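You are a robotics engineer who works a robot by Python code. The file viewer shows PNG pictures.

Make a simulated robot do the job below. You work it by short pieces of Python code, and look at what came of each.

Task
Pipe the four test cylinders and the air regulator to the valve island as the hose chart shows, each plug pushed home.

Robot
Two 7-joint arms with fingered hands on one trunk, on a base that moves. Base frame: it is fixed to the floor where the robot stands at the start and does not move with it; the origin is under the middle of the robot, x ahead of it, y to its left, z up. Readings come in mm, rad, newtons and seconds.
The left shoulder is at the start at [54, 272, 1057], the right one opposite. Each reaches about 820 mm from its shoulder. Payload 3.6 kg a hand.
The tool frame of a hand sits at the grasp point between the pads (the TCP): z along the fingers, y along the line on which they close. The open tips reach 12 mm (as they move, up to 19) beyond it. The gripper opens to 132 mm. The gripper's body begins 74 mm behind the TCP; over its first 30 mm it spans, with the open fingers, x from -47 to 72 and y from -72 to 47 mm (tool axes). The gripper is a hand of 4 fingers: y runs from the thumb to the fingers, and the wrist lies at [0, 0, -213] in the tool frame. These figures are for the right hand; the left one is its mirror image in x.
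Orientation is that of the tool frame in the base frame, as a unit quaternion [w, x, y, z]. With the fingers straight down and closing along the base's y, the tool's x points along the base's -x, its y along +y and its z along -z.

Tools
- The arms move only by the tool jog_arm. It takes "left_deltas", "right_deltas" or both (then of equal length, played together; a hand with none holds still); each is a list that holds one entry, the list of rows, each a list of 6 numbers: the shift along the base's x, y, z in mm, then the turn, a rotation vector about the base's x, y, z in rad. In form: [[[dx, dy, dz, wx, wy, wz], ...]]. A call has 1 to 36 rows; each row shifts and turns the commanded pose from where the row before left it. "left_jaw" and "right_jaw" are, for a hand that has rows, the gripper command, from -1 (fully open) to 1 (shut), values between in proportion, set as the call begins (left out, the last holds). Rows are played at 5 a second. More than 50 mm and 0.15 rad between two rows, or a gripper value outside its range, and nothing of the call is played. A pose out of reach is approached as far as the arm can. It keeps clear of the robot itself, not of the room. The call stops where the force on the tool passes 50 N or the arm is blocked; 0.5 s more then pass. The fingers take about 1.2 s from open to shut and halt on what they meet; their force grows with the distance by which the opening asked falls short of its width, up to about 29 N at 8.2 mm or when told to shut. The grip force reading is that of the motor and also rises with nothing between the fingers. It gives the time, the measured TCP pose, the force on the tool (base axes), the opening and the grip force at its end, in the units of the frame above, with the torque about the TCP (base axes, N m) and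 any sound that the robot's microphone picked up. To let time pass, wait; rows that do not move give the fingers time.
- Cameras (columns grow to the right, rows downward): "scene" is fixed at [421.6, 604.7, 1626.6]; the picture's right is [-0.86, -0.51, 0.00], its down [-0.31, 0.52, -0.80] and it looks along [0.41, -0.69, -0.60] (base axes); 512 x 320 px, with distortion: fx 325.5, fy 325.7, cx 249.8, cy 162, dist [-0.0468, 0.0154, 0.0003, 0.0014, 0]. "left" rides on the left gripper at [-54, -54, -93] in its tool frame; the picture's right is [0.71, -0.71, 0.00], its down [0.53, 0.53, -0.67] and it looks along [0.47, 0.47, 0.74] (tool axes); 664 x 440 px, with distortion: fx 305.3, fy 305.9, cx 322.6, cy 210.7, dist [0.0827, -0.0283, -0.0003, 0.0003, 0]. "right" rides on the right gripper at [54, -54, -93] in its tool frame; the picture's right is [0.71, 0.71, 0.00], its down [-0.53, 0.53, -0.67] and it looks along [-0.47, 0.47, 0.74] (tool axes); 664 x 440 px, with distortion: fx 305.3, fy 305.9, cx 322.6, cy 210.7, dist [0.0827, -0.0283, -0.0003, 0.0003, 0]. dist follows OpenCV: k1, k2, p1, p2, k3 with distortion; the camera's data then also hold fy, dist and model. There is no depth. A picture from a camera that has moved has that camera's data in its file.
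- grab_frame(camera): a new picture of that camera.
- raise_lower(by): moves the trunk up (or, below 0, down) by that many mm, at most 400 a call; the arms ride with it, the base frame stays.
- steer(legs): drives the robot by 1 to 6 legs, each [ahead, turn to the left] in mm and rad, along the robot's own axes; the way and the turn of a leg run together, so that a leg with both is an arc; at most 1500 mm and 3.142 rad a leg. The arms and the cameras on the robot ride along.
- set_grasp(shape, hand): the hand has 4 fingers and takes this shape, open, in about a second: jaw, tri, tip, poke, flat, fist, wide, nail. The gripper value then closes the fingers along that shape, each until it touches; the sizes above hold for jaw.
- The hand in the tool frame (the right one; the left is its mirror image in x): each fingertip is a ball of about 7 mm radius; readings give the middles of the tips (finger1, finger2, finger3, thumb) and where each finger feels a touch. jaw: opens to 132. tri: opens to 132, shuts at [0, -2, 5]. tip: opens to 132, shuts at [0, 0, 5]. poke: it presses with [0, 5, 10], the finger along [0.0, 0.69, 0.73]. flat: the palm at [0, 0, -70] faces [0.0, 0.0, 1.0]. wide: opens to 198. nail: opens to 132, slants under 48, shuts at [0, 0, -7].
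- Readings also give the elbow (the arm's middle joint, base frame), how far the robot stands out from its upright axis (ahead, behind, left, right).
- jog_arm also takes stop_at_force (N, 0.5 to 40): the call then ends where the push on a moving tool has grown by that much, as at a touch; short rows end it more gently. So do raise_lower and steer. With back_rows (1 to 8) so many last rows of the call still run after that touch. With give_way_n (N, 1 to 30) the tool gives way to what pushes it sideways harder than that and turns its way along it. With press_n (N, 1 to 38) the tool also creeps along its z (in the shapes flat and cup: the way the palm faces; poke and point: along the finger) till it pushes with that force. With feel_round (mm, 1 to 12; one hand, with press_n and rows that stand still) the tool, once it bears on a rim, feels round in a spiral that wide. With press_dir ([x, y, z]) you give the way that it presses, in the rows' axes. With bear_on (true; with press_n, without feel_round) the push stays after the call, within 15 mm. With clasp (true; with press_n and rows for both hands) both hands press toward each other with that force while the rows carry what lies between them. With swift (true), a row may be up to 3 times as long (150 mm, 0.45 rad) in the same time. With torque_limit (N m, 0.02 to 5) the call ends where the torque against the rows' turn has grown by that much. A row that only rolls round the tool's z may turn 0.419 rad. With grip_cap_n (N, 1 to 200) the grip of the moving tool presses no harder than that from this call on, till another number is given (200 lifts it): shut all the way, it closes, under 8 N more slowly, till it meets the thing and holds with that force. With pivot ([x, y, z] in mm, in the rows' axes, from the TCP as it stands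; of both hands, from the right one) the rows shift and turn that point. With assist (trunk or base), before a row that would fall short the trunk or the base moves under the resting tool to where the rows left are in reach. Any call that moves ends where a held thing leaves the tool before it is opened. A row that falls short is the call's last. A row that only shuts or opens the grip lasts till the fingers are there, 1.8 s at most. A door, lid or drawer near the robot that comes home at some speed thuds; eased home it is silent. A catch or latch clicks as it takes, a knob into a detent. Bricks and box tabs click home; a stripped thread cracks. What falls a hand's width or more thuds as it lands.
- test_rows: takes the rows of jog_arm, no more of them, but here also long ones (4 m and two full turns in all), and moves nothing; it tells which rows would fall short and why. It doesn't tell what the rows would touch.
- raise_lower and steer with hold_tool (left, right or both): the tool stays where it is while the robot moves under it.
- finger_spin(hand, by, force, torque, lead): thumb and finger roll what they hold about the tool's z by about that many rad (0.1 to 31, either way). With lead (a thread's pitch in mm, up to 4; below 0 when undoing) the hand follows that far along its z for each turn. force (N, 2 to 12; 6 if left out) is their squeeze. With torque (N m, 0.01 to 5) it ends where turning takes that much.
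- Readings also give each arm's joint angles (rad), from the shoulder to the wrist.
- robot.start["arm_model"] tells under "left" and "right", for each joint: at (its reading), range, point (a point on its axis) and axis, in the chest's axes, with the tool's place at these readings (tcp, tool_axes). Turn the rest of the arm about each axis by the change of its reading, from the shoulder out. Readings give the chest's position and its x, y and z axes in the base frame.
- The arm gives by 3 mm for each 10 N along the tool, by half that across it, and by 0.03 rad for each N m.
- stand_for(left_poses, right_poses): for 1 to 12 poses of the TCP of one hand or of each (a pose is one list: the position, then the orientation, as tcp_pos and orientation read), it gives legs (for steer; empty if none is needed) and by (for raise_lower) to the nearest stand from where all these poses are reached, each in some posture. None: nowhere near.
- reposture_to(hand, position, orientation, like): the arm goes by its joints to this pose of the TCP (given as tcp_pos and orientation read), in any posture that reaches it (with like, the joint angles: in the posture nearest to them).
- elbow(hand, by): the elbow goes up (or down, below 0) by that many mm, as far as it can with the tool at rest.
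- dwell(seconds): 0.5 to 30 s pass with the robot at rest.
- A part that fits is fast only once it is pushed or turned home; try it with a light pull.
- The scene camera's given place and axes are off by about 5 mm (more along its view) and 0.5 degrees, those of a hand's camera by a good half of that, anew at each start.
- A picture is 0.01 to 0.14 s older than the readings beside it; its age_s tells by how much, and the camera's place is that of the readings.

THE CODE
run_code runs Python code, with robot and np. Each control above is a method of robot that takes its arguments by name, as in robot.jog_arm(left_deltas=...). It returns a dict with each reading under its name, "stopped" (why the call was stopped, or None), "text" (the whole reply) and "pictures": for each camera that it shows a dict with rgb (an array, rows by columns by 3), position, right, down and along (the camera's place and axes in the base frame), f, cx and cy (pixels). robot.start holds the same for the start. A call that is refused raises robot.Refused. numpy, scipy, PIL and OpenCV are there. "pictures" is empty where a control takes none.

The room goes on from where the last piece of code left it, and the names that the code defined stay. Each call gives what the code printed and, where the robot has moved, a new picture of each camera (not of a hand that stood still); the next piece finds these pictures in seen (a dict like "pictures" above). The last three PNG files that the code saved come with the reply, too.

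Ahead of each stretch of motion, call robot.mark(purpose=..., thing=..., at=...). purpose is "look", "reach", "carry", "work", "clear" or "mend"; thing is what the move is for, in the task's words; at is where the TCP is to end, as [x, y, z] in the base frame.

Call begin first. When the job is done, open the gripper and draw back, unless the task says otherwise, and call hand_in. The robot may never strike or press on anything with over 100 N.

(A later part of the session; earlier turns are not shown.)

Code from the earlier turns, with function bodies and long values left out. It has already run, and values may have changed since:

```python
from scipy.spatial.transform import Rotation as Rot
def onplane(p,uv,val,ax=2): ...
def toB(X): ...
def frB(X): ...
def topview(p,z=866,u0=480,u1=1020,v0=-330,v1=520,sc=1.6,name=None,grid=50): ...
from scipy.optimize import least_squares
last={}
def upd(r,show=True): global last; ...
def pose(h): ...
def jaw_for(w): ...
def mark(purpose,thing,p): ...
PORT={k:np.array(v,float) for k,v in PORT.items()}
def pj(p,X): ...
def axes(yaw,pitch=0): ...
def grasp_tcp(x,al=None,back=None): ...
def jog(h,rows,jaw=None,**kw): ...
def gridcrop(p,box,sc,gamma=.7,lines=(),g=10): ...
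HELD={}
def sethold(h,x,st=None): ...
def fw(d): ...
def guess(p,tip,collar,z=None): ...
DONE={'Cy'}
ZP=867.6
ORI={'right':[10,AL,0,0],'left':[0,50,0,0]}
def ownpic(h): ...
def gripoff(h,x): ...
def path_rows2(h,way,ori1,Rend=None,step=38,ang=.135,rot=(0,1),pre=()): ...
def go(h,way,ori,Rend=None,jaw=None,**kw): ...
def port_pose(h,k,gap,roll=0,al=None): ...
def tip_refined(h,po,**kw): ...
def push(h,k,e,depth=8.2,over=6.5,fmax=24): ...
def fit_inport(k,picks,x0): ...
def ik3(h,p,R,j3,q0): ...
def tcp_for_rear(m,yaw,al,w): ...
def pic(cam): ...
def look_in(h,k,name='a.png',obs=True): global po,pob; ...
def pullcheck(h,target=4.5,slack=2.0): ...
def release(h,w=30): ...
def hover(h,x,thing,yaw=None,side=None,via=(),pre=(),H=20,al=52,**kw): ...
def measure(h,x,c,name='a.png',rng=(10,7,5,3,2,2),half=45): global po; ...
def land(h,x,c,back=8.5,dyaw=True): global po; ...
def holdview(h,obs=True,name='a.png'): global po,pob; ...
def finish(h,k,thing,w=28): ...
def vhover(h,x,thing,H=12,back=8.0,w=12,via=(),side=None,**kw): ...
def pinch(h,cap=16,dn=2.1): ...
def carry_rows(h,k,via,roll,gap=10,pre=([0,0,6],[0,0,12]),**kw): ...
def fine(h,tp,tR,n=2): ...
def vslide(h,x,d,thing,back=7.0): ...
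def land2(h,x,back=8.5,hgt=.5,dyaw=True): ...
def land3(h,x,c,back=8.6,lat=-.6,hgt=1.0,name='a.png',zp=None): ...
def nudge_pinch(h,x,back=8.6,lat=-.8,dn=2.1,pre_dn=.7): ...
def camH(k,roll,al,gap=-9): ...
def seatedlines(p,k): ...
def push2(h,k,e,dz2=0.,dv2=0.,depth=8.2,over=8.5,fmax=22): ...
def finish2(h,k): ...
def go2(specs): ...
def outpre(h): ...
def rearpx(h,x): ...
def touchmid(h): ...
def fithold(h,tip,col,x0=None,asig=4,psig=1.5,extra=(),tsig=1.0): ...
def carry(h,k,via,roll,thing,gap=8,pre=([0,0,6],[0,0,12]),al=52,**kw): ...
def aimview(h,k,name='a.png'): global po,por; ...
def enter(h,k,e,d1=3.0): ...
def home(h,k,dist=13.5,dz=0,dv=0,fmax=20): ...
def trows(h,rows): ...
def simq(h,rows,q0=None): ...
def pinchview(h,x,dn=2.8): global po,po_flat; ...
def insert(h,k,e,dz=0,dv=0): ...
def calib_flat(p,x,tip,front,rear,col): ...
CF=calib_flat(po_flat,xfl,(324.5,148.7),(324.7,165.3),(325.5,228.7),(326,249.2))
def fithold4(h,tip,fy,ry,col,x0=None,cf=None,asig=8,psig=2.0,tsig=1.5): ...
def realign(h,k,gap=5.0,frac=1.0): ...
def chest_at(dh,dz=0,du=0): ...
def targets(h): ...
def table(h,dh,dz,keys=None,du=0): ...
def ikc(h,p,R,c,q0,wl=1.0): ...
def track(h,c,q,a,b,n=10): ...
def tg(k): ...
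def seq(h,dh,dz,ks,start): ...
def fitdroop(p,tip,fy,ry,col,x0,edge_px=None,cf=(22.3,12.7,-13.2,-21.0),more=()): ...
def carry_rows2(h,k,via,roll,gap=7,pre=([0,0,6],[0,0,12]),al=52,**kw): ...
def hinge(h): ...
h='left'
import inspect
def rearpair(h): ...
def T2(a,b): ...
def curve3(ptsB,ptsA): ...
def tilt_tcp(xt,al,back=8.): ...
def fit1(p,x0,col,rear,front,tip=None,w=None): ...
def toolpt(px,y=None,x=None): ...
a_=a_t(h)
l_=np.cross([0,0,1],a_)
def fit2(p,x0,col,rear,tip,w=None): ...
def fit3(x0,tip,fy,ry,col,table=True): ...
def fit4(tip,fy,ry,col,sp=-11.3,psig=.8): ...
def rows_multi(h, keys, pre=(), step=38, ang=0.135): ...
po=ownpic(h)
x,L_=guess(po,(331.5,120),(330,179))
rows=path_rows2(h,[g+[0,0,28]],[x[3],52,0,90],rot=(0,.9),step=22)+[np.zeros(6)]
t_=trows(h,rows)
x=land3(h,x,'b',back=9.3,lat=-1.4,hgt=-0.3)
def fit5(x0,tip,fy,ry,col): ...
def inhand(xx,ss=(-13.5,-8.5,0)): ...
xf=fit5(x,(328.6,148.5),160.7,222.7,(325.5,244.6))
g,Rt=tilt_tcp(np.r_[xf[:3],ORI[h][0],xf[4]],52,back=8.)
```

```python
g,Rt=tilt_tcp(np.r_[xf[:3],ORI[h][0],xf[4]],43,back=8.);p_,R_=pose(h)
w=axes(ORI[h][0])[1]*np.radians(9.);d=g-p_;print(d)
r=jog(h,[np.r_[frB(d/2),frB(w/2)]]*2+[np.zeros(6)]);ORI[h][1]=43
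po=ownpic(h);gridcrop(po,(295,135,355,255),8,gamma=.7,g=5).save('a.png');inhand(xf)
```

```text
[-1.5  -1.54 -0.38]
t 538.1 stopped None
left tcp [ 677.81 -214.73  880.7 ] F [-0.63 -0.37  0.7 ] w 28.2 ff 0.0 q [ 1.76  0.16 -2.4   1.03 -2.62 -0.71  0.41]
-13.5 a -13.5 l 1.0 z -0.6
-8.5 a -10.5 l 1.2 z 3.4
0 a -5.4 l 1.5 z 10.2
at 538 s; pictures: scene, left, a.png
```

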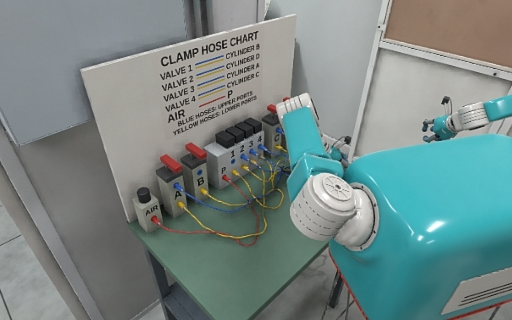

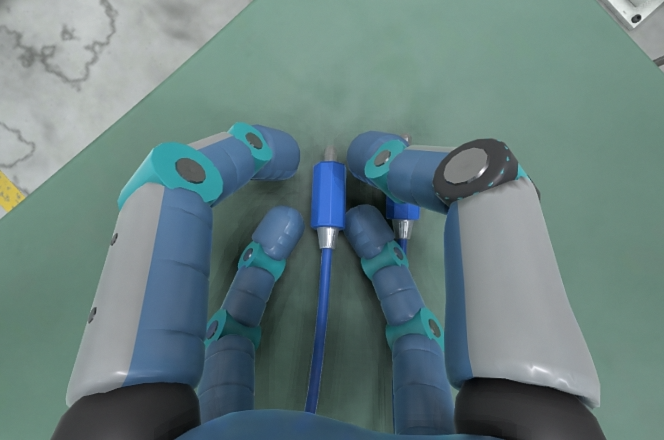

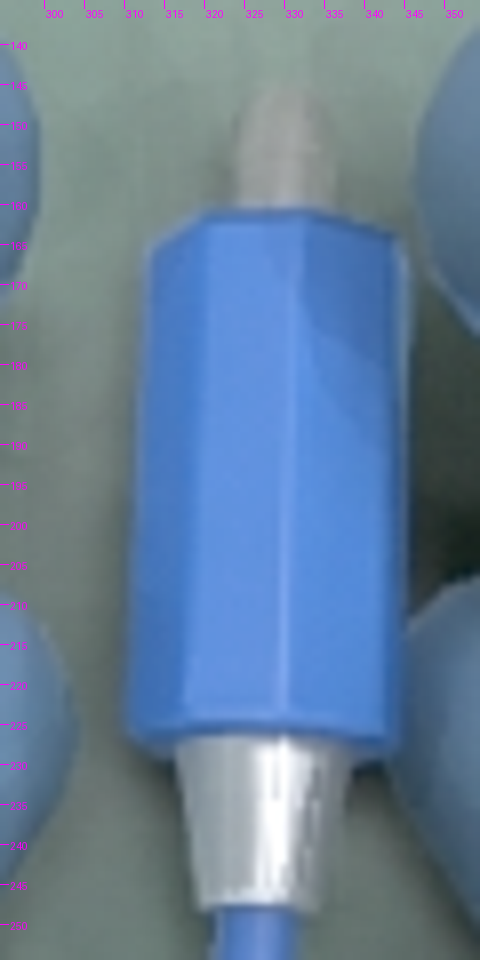

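```python
pinchview(h,x,dn=0.)
```

```text
t 541.0 stopped None
left tcp [ 677.61 -214.79  880.8 ] F [-0.26 -0.59  0.9 ] w 7.5 ff 15.3 q [ 1.76  0.16 -2.4   1.04 -2.62 -0.71  0.41]
   left_touch: [-, [1.6, 12.2, 3.6], [11.0, 1.5, 4.8], -]
[[-7.1, -0.1, 5.3], [0.1, 14.8, 4.0], [14.4, 0.1, 5.6], [0.2, -5.0, 4.0]]
at 541 s; pictures: scene, left, a.png
```

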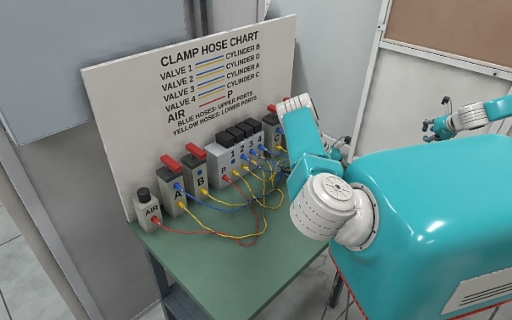

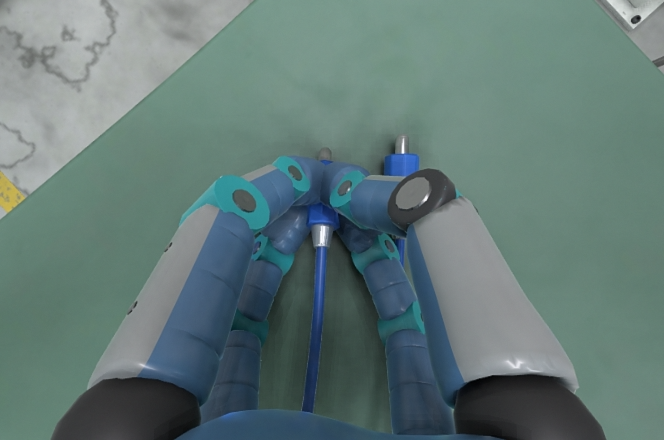

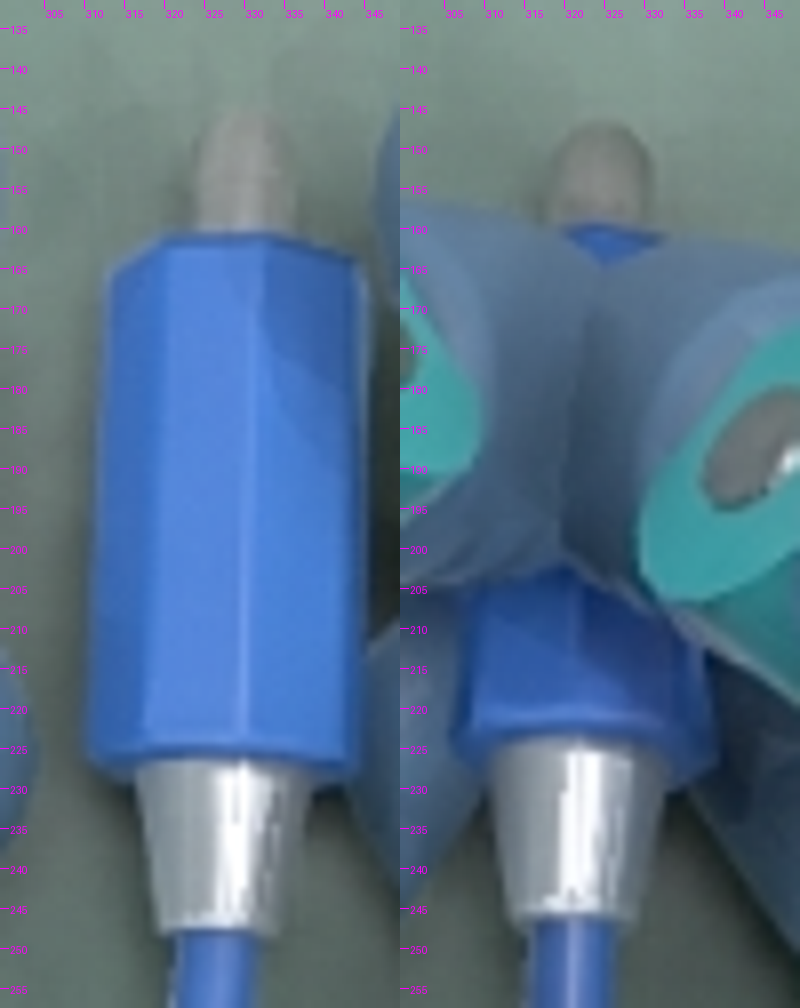

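```python
xh=fit3(xf,(324.8,146.4),159.4,223.6,(321.1,245.7),table=False);xh=fit3(xf,(324.8,146.4),159.4,223.6,(321.1,245.7));sethold(h,xh);rel=np.degrees(np.arccos(HELD[h][1][2]));print(rel)
def carry_keys(k,keys,gap,al,pre=([0,0,6],[0,0,12]),roll=0):
    tp,tR=port_pose(h,k,gap,roll=roll,al=al);ori=[0,al,roll,90]
    rows=rows_multi(h,list(keys)+[(tp-[26,0,-1],ori),(tp,ori)],pre)
    # spread the remaining turn over the last rows
    R=pose(h)[1]
    for r in rows:R=Rot.from_rotvec(toB(r[3:])).as_matrix()@R
    w=frB(Rot.from_matrix(tR@R.T).as_rotvec());n=5
    for i in range(n):rows[-2-i]=np.r_[rows[-2-i][:3],(Rot.from_rotvec(w/n)*Rot.from_rotvec(rows[-2-i][3:])).as_rotvec()]
    print('end corr deg',np.degrees(toB(w)),'max turn',max(np.linalg.norm(r[3:]) for r in rows),'max step',max(np.linalg.norm(r[:3]) for r in rows))
    return rows,ori,tp
al=float(np.round(90-rel))
rows,ori,tp=carry_keys('1b',[([715,-170,955],[-110,45,0,90]),([790,-30,985],[-55,46,0,90]),([835,120,980],[-8,al-3,0,90])],7,al)
print(tp,len(rows),trows(h,rows))
```

```text
[ 675.7  -217.78  868.27 -133.97  -16.83] [ 0.01 -0.2  -0.01  0.98  0.28 -1.26  0.55 -0.03] [-8.01 -0.41  0.83]
[ 675.8  -217.66  870.41 -133.97  -18.47] [ 0.04 -0.19 -0.03  1.92 -0.69 -1.41 -0.92 -1.3 ] [-7.21 -0.4  -1.38]
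held tip [-4.05 -4.39 29.43] axis [-0.31 -0.36  0.88]
28.567702261411664
end corr deg [-0.   -0.5   1.99] max turn 0.15207429027219935 max step 42.710458583308395
[897.97 101.89 964.39] 21 every row is in reach
at 541 s; pictures: scene
```

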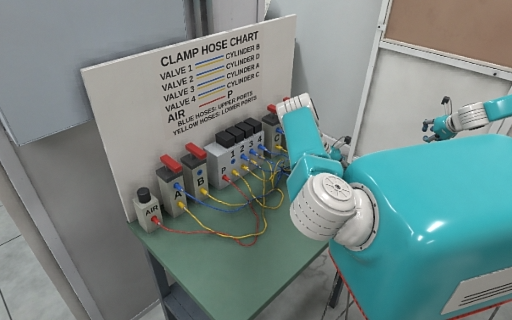

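```python
src=inspect.getsource(rows_multi).replace('<=.145','<=.132').replace('ang=.135','ang=.125');exec(src)
rows,ori,tp=carry_keys('1b',[([715,-170,955],[-110,45,0,90]),([790,-30,985],[-55,46,0,90]),([835,120,980],[-8,al-3,0,90])],7,al)
t_=trows(h,rows);print(tp,len(rows),t_);assert 'every row' in t_
mark('carry','blue hose plug to valve 1 upper port',tp)
r=jog(h,rows); ORI[h]=ori; print(r['stopped'],pose(h)[0]-tp,toB(last['left_elbow'])); aimview(h,'1b')
```

```text
end corr deg [-0.   -0.5   1.99] max turn 0.1379956111253714 max step 38.4626236423143
[897.97 101.89 964.39] 24 every row is in reach
t 546.3 stopped None
left tcp [898.4  101.93 963.7 ] F [-0.79 -0.93 -0.2 ] w 7.5 ff 11.5 q [ 1.41  0.99 -1.75  2.06 -2.74  1.63  1.4 ]
   left_touch: [-, [1.3, 12.4, 4.2], [11.2, 1.4, 5.1], -]
None [ 0.42  0.04 -0.69] [ 768.63  339.97 1209.2 ]
refined by ['1b'] [ 0.11 -0.01 -0.  ] [-0.09 -1.25 -0.15]
cam shift [1.12 0.13 0.56]
expected tip px [324.82 146.31] collar px [321.07 247.05] [[-7.1, -0.1, 5.3], [0.1, 14.8, 5.3], [14.4, 0.1, 5.6], [0.2, -5.0, 4.0]]
at 546 s; pictures: scene, left, a.png
```

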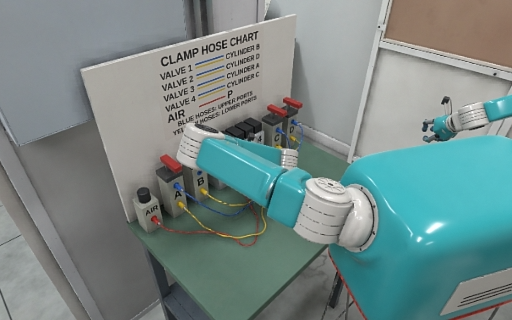

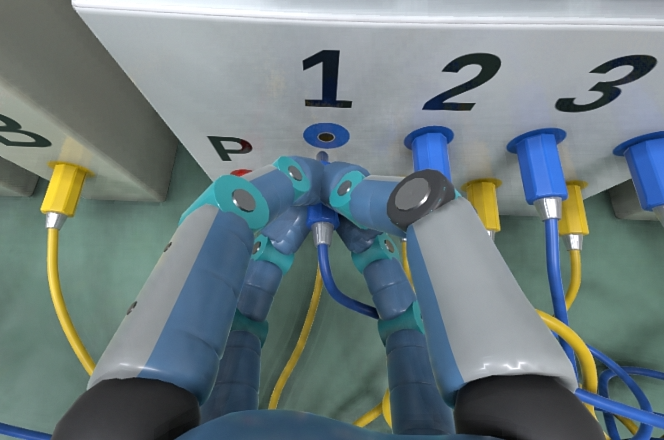

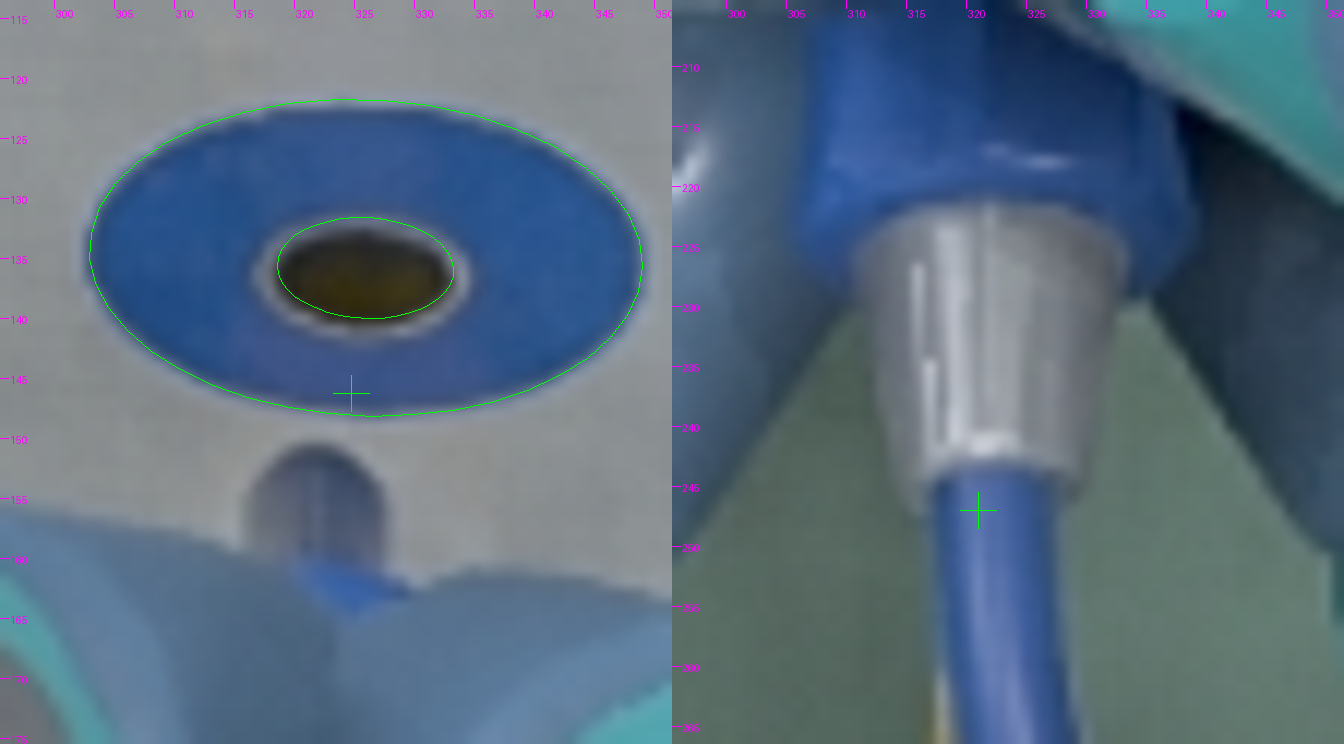

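```python
xh=fit4((321.7,150.2),160,221.2,(322.4,242.9),sp=-7.5);sethold(h,xh);print('rel',np.degrees(np.arccos(HELD[h][1][2])))
e=PORT['1b']-tip_refined(h,po);print(e,hinge(h));inhand(xh,(-13.5,-7.5,0,22)); print(touchmid(h)@a_,touchmid(h)[2])
```

```text
[904.81 102.69 954.88   0.22  -0.18] [905.11 103.1  953.91   2.6   -6.8 ] [ 0.01  0.14  0.02  0.63 -0.28 -0.54  0.45  0.12 -0.14] tip change [ 0.12  1.32 -3.54]
held tip [-2.86 -1.32 31.27] axis [-0.27 -0.26  0.93]
rel 21.893369802414544
refined by ['1b'] [ 0.11 -0.01 -0.  ] [-0.09 -1.25 -0.15]
[ 5.14 -1.63  3.63] {'dz': -2.6047975853774306, 'dv': 0.6764883610311762}
-13.5 a -10.4 l -0.8 z -1.9
-7.5 a -8.1 l -0.9 z 3.7
0 a -5.3 l -0.9 z 10.6
22 a 2.9 l -1.1 z 31.0
-9.2984541726031 4.65
at 546 s; pictures: none, as the robot has not moved
```

```python
realign(h,'1b',gap=5.0,frac=1.0);ORI[h][1]+=6.8;ORI[h][0]-=2.6;aimview(h,'1b')
```

```text
t 547.3 stopped None
left tcp [896.83 101.21 965.9 ] F [ 0.38 -1.04  0.1 ] w 7.5 ff 11.6 q [ 1.48  0.94 -1.94  2.07 -2.86  1.67  1.53]
   left_touch: [-, [1.5, 12.2, 4.1], [11.4, 1.5, 4.9], -]
refined by ['1b'] [-0.01 -0.04 -0.01] [-0.32  0.05  0.01]
cam shift [-0.04  0.32 -0.03]
expected tip px [321.7  150.27] collar px [322.42 244.97] [[-7.1, -0.1, 5.3], [0.1, 14.8, 5.3], [14.4, 0.1, 5.6], [0.2, -5.0, 4.0]]
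at 547 s; pictures: scene, left, a.png
```

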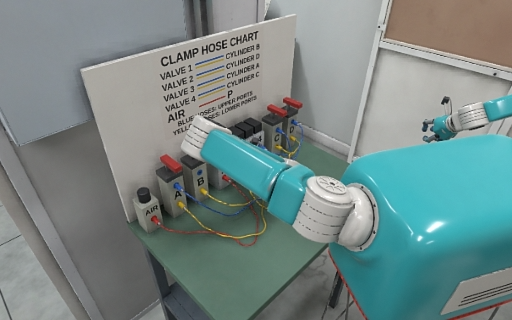

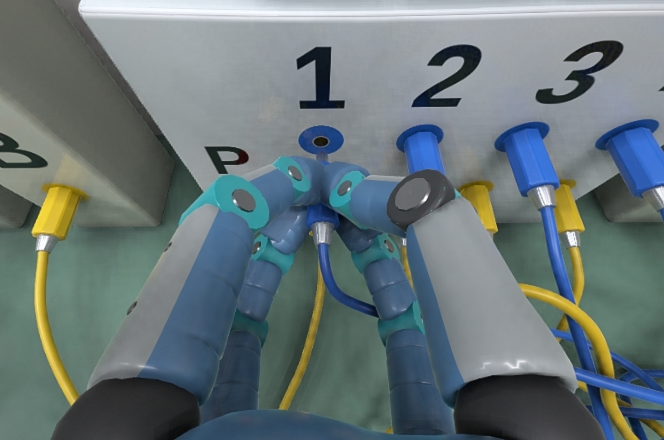

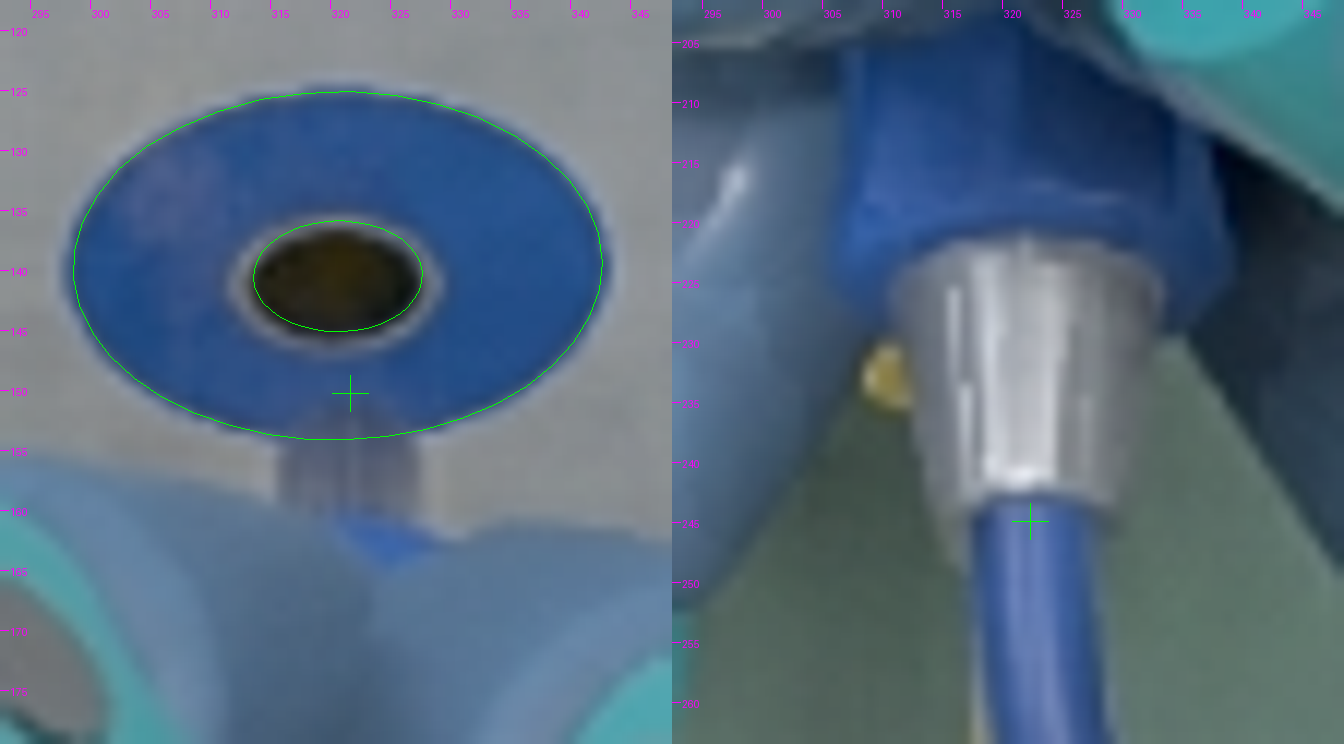

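```python
xh=fit4((321.5,150.6),160.2,221.0,(322.6,242.6),sp=-7.5);sethold(h,xh)
e=PORT['1b']-tip_refined(h,po);print(e,hinge(h))
ok=insert(h,'1b',e,**hinge(h)); print(ok,DONE)
```

```text
[904.75 101.98 957.01  -0.36   0.28] [904.89 101.98 956.74  -0.15  -0.2 ] [-0.    0.14 -0.    0.65 -0.33 -0.62  0.17 -0.03 -0.26] tip change [ 0.14  0.09 -0.46]
held tip [-2.66 -0.99 31.56] axis [-0.27 -0.25  0.93]
refined by ['1b'] [-0.01 -0.04 -0.01] [-0.32  0.05  0.01]
[ 6.58  0.3  -1.02] {'dz': -0.07567532303108908, 'dv': -0.03971105649505527}
t 548.8 stopped None
left tcp [904.74 101.45 963.6 ] F [-3.16  0.19  0.6 ] w 7.5 ff 15.7 q [ 1.48  0.95 -1.93  2.05 -2.86  1.64  1.52]
   left_touch: [-, [2.1, 12.0, 4.6], [10.4, 2.3, 3.5], -]
tip-port [ 1.35 -0.4  -1.28]
t 550.4 stopped None
left tcp [914.7  100.17 964.4 ] F [-11.87  -0.88   0.2 ] w 7.5 ff 16.2 q [ 1.48  0.96 -1.93  2.02 -2.86  1.59  1.5 ]
   left_touch: [-, [1.9, 11.7, 4.0], [11.7, 1.8, 4.3], -]
   heard: snap
tip-port [11.27 -1.74 -0.65] [[-5.2, 0.3, 4.9], [-0.6, 15.4, 3.9], [14.4, 0.3, 3.5], [0.2, -5.0, 4.0]]
t 551.9 stopped None
left tcp [912.15 101.97 963.5 ] F [2.25 0.08 0.5 ] w 6.6 ff 13.6 q [ 1.47  0.95 -1.93  2.03 -2.87  1.62  1.51]
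   left_touch: [-, [2.0, 12.4, 4.4], [10.6, 1.9, 5.1], -]
PULL 2.2545937710842727 moved [-2.55  1.81 -0.9 ]
True {'Ay', '2y', '1y', '1b', 'Db', '3y', 'By', '2b', 'Cb', 'Ab', 'AIR', '4y', 'P', '4b', 'Cy', '3b', 'Dy'}
at 552 s; pictures: scene, left
```

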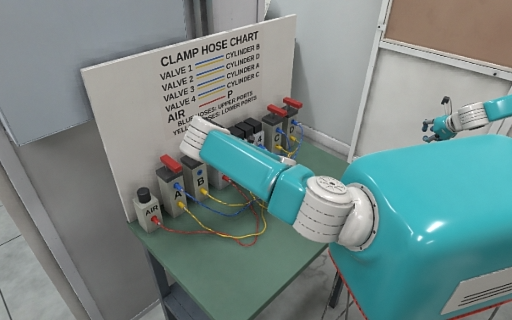

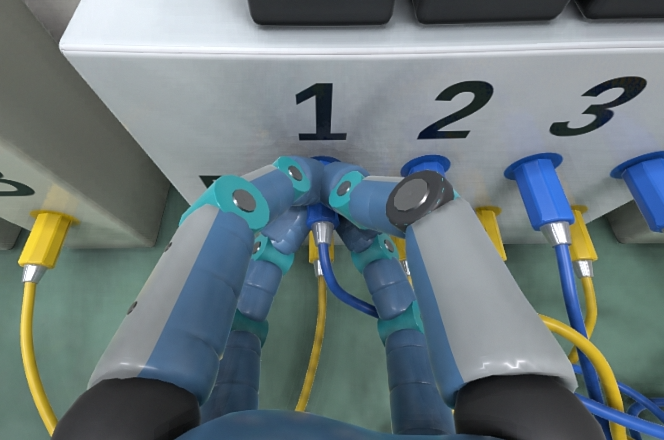

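```python
pre=[np.zeros(3),np.array([-3,0,3.]),np.array([-6,0,10.]),np.array([-10,0,15.])]
keys=[([855,90,1003],[-12,48,0,90]),([790,20,995],[-60,48,0,90]),([745,-40,975],[-105,50,0,90])]
rows=rows_multi(h,keys,pre)
t_=trows(h,rows);print(len(rows),t_);assert 'every row' in t_
mark('reach','last plug of the blue hose',np.array(keys[-1][0],float))
r=jog(h,rows,jaw=jaw_for(31));ORI[h]=list(keys[-1][1]);print(toB(last['left_elbow']))
po=ownpic(h); topview(po,z=ZP,u0=560,u1=900,v0=-280,v1=60,sc=3,name='a.png')
```

```text
26 every row is in reach
t 558.0 stopped None
left tcp [743.88 -39.14 974.9 ] F [ 0.18 -0.68  0.  ] w 31.5 ff 0.2 q [ 1.87  0.98 -2.29  1.91 -2.45 -0.25  0.13]
[ 753.21  315.07 1323.6 ]
at 558 s; pictures: scene, left, a.png
```

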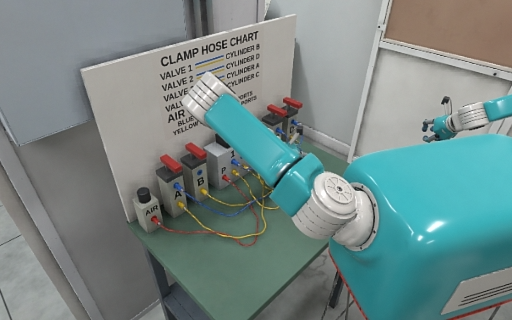

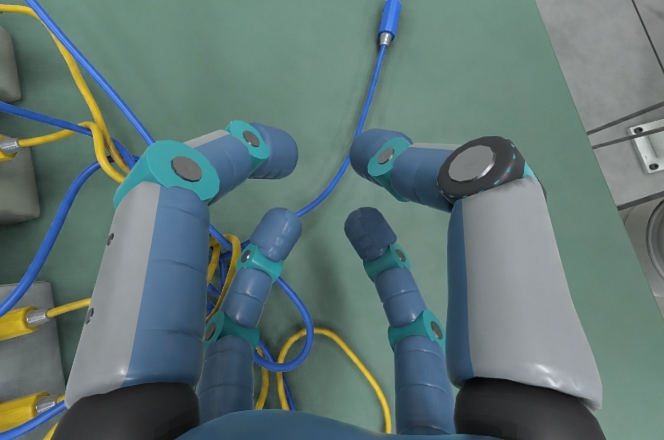

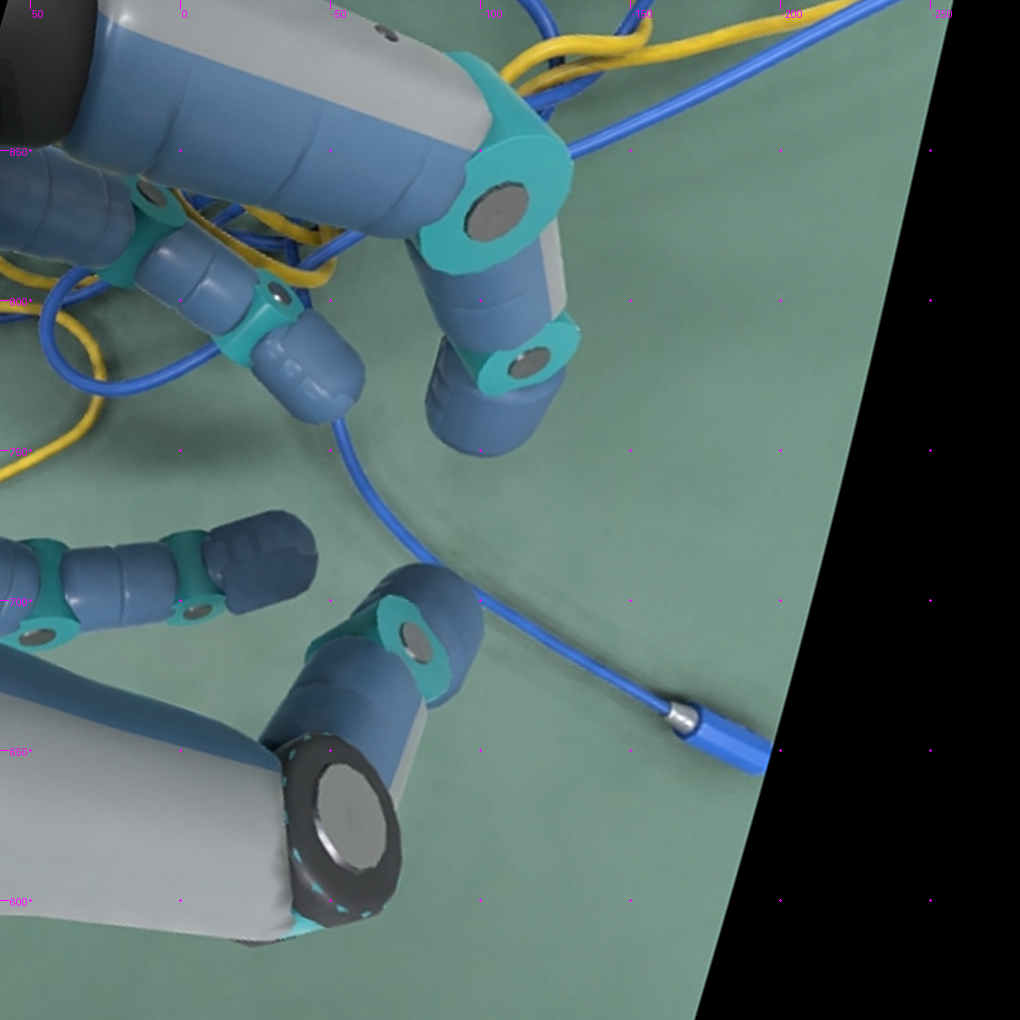

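```python
a=toB(onplane(po,(385,46),ZP));b=toB(onplane(po,(392.5,3),ZP));d=(b-a)/np.linalg.norm(b-a);x=np.r_[a+21*d,np.degrees(np.arctan2(d[1],d[0])),0];print(x)
g=grasp_tcp(x,al=52,back=8.3); rows=rows_multi(h,[(g+[0,0,30],[x[3],52,0,90])]);t_=trows(h,rows+[fw([0,0,-15])]*2);print(g,len(rows),t_);assert 'every row' in t_
mark('reach','last plug of the blue hose',g); jog(h,rows); ORI[h]=[x[3],52,0,90]
x=measure(h,x,'b',half=45,rng=(7,5,3,2,2))
```

```text
[ 653.66 -180.53  867.6  -114.96    0.  ]
[ 655.37 -176.86  882.66] 6 every row is in reach
t 559.5 stopped None
left tcp [ 657.86 -177.1   915.3 ] F [ 1.19 -0.2   0.7 ] w 31.5 ff 0.1 q [ 1.7   0.52 -2.09  1.6  -2.37 -0.2   0.07]
plug (array([ 655.2 , -179.85,  867.6 , -116.38,    0.  ]), 69, 0.12) offset [-8.02  1.09 33.98] hand yaw -114.9639599604105
at 560 s; pictures: scene, left, a.png
```

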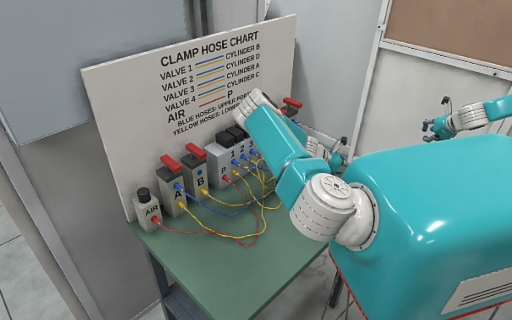

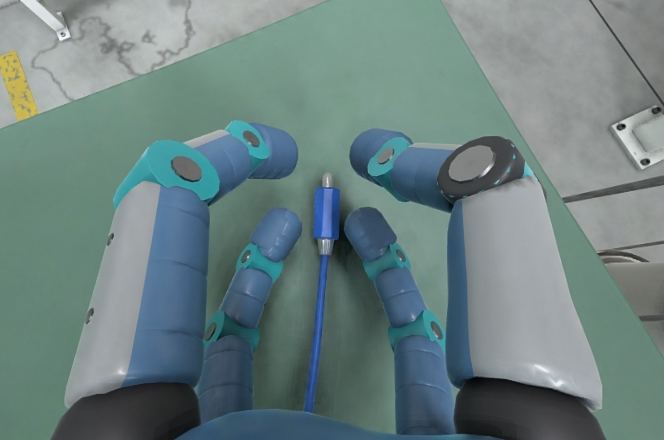

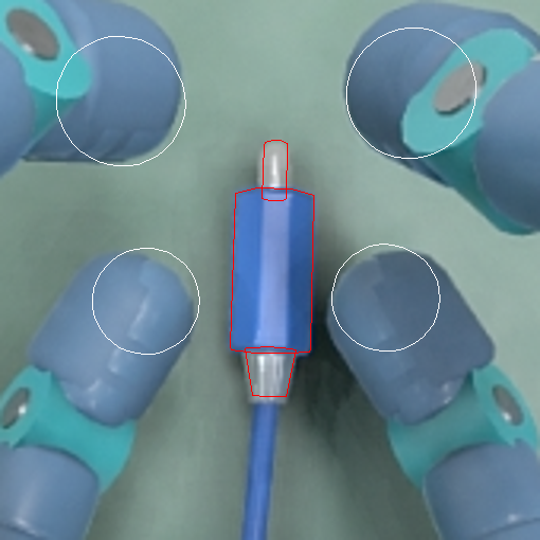

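```python
x=land3(h,x,'b',back=9.5,lat=-1.3,hgt=-0.3); rearpx(h,x); inhand(x)
```

```text
t 561.1 stopped None
left tcp [ 656.25 -176.9   882.2 ] F [0.21 0.37 3.  ] w 31.3 ff 0.1 q [ 1.6   0.5  -2.06  1.54 -2.43 -0.19  0.07]
   left_touch: [-, [4.0, 26.2, 9.8], [39.0, 4.2, -2.7], -]
plug (array([ 653.2 , -180.84,  867.6 , -117.  ,    0.  ]), 73, 0.15) offset [-9.28  0.82  0.89] hand yaw -114.9639599604105
height -1.0893309723535367
pinch point px [326.25 217.24]
-13.5 a -16.8 l 0.7 z 2.2
-8.5 a -13.7 l 0.8 z 6.1
0 a -8.5 l 1.2 z 12.8
at 561 s; pictures: scene, left, a.png, b.png
```

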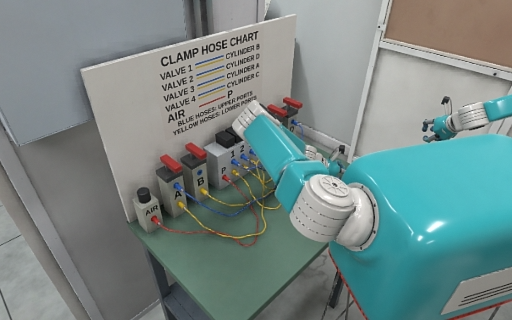

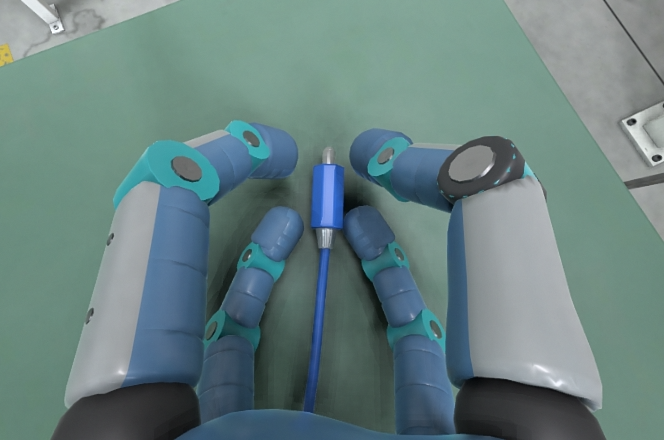

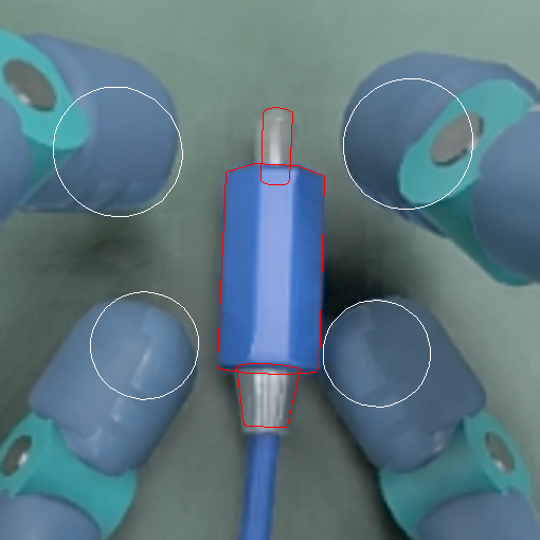

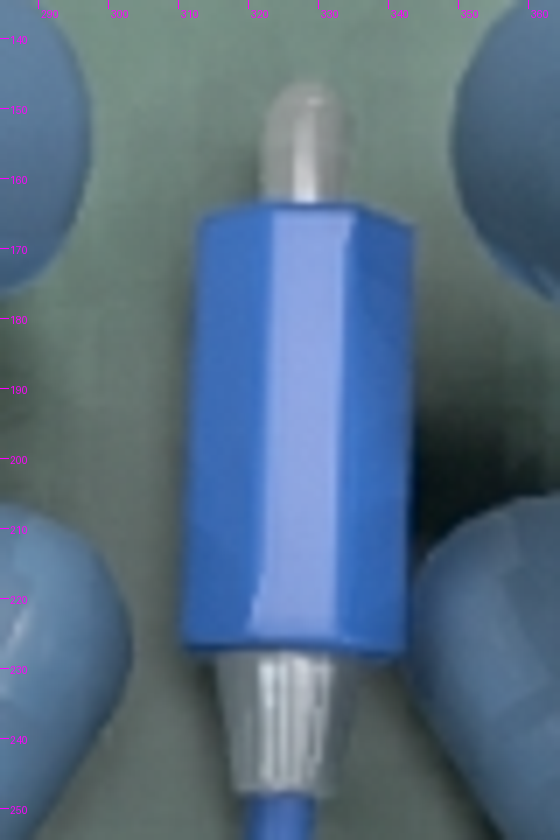

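```python
pinchview(h,x,dn=2.4)
```

```text
t 564.5 stopped None
left tcp [ 656.47 -176.54  879.2 ] F [0.45 0.64 0.3 ] w 8.2 ff 16.3 q [ 1.59  0.5  -2.06  1.54 -2.44 -0.19  0.06]
   left_touch: [-, [3.5, 12.6, 3.5], [12.2, 2.6, 4.0], -]
[[-5.3, 0.4, 5.0], [0.0, 15.4, 3.9], [14.6, 0.1, 3.8], [-0.5, -5.3, 4.8]]
at 565 s; pictures: scene, left, a.png
```

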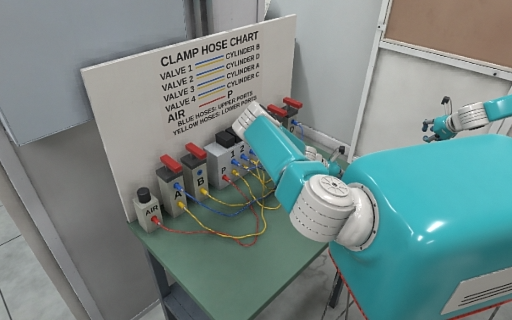

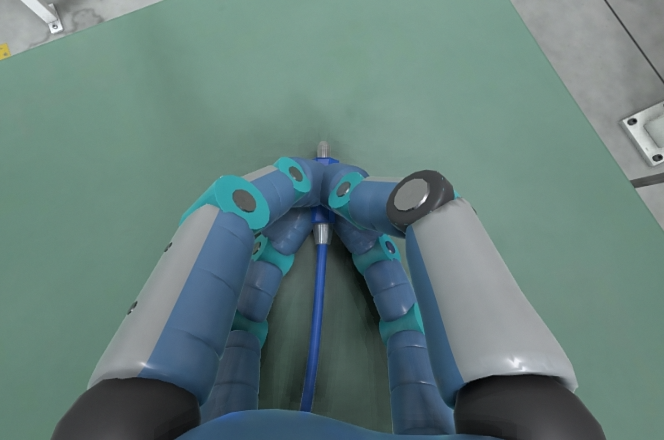

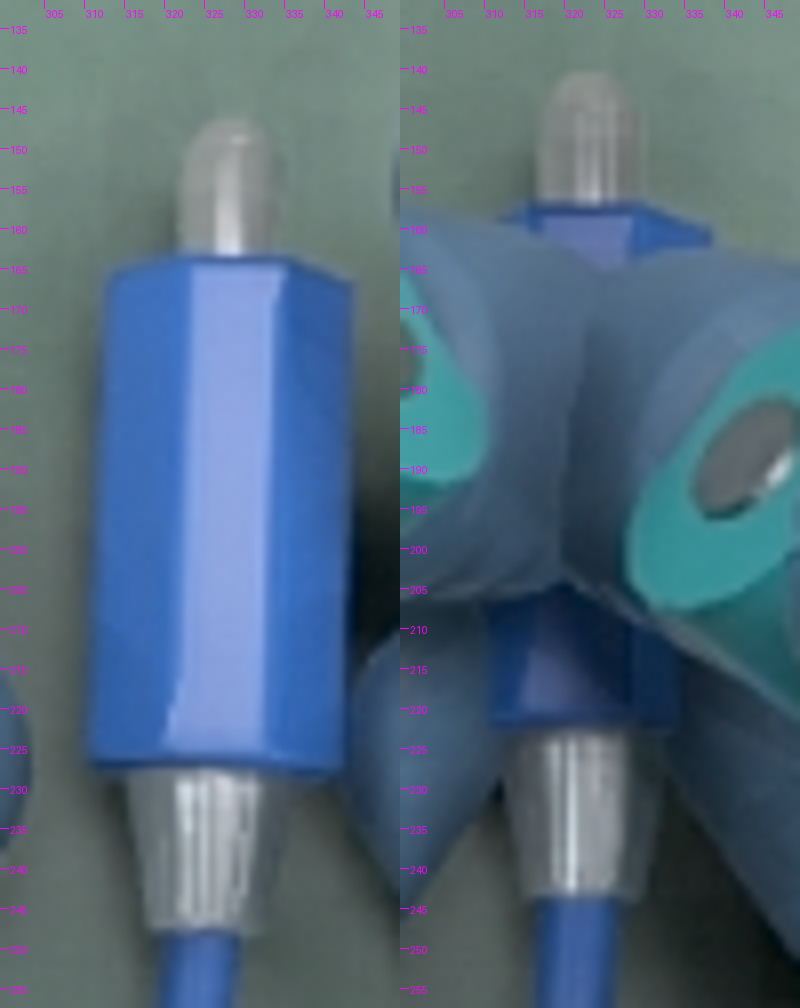

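```python
xh=fithold4(h,(323.3,140.2),156.6,222.5,(321.7,243.2),x0=[x[0],x[1],ZP,x[3],0],asig=3,psig=1.2,tsig=2.5); sethold(h,xh);rel=np.degrees(np.arccos(HELD[h][1][2]));print(rel)
for keys in ([([700,-130,950],[-100,50,0,90]),([775,40,990],[-55,48,0,90]),([825,190,1005],[-18,48,0,90]),([850,268,1003],[-3,52,0,90])],
             [([700,-130,950],[-100,50,0,90]),([790,40,990],[-55,46,0,90]),([840,190,1003],[-22,46,0,90]),([856,268,1002],[-5,51,0,90])]):
    rows,ori,tp=carry_keys('Bb',keys,14,52)
    print(tp,len(rows),trows(h,rows))
```

```text
from [ 653.2  -180.84  867.6  -117.      0.  ] fit [ 654.22 -183.11  867.   -115.8     0.09] res [ 0.18 -0.37  0.09  1.13  0.06 -0.64  0.52] touch rel [-10.66  -1.04   1.3 ]
tip change [-1.87 -2.1   5.23]
held tip [-6.18 -5.64 30.47] axis [-0.43 -0.45  0.79]
38.09009115584527
end corr deg [-0.    0.08  0.83] max turn 0.1272783663830454 max step 42.84440193150016
[890.36 243.06 998.03] 23 every row is in reach
end corr deg [0.   0.08 0.83] max turn 0.1289141713895399 max step 40.85794541541703
[890.36 243.06 998.03] 21 every row is in reach
at 565 s; pictures: scene
```

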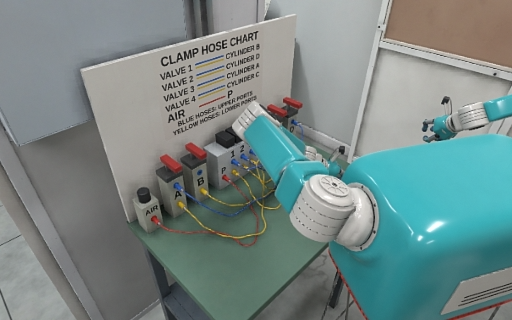

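```python
keys=[([700,-130,950],[-100,50,0,90]),([775,40,990],[-55,48,0,90]),([825,190,1005],[-18,48,0,90]),([850,268,1003],[-3,52,0,90])]
rows,ori,tp=carry_keys('Bb',keys,14,52)
P=pose(h)[0]+np.cumsum([toB(r[:3]) for r in rows],axis=0);n1=int(np.argmax(P[:,1]>165))+1;print(n1,P[n1-1])
mark('carry','blue hose plug to cylinder B upper port',tp)
r=jog(h,rows[:n1]);rest=rows[n1:];po=ownpic(h)
```

```text
end corr deg [-0.    0.08  0.83] max turn 0.1272783663830454 max step 42.84440193150016
17 [ 819.88  174.21 1004.78]
t 568.7 stopped None
left tcp [ 819.72  175.17 1004.8 ] F [ 0.52 -0.79  0.2 ] w 8.1 ff 16.0 q [ 0.42  1.31 -0.51  2.51 -2.6   1.44  0.53]
   left_touch: [-, [3.1, 12.9, 4.1], [11.9, 2.9, 5.0], -]
at 569 s; pictures: scene, left
```

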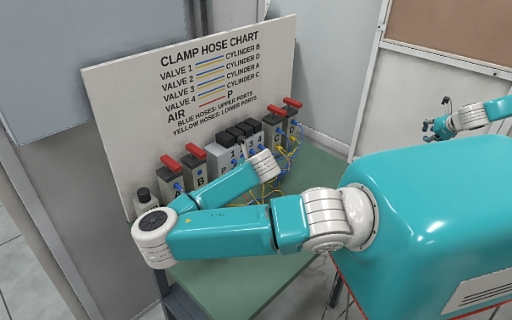

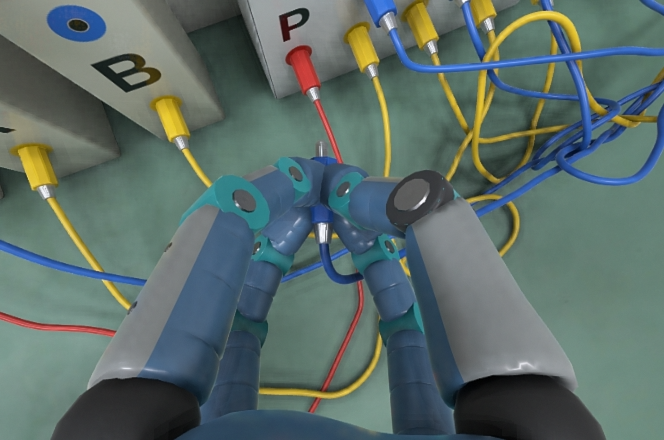

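```python
r=jog(h,rest,stop_at_force=3.5);ORI[h]=ori;print(r['stopped'],pose(h)[0]-tp)
if not r['stopped']:aimview(h,'Bb')
```

```text
t 573.1 stopped stopped in row 3 (left hand): the force on the tool changed by as much as was asked; the commanded pose now lies on the row's line, as far along as the tool got
left tcp [ 842.12  255.11 1004.  ] F [ 0.27 -1.79 -0.5 ] w 8.1 ff 16.4 q [ 0.09  1.19 -0.15  2.5  -2.74  1.59  0.47]
   left_touch: [-, [2.6, 11.8, 4.6], [11.3, 2.4, 3.8], -]
stopped in row 3 (left hand): the force on the tool changed by as much as was asked; the commanded pose now lies on the row's line, as far along as the tool got [-48.24  12.05   5.97]
at 573 s; pictures: scene, left
```

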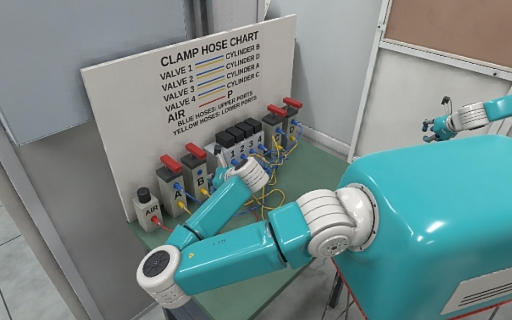

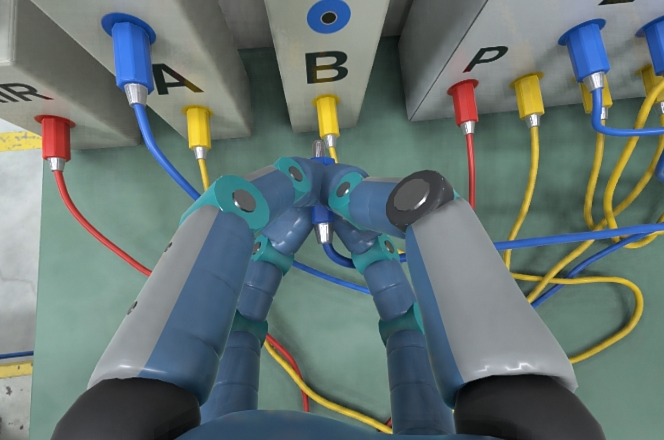

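```python
ps=pic('scene'); gridcrop(ps,(215,110,325,225),10,gamma=.75,g=10).save('a.png')
r=robot.dwell(seconds=1.0);upd(r) if False else None
print([l for l in r['text'].split('\n') if 'left' in l and ('force' in l or 'torque' in l)], toB(r['left_wrist_force']))
po=ownpic(h);gridcrop(po,(400,0,664,330),4,gamma=.75,g=20).save('b.png')
```

```text
['left_wrist_force: [-0.9, -3.1, -1.2]', 'left_mean force: [-0.89, -2.85, -0.5]', 'left_torque: [-0.03, 0.01, 0.04]', 'left_finger_force: 15.9'] [-0.07 -3.23 -1.2 ]
at 574 s; pictures: scene, a.png, b.png
```

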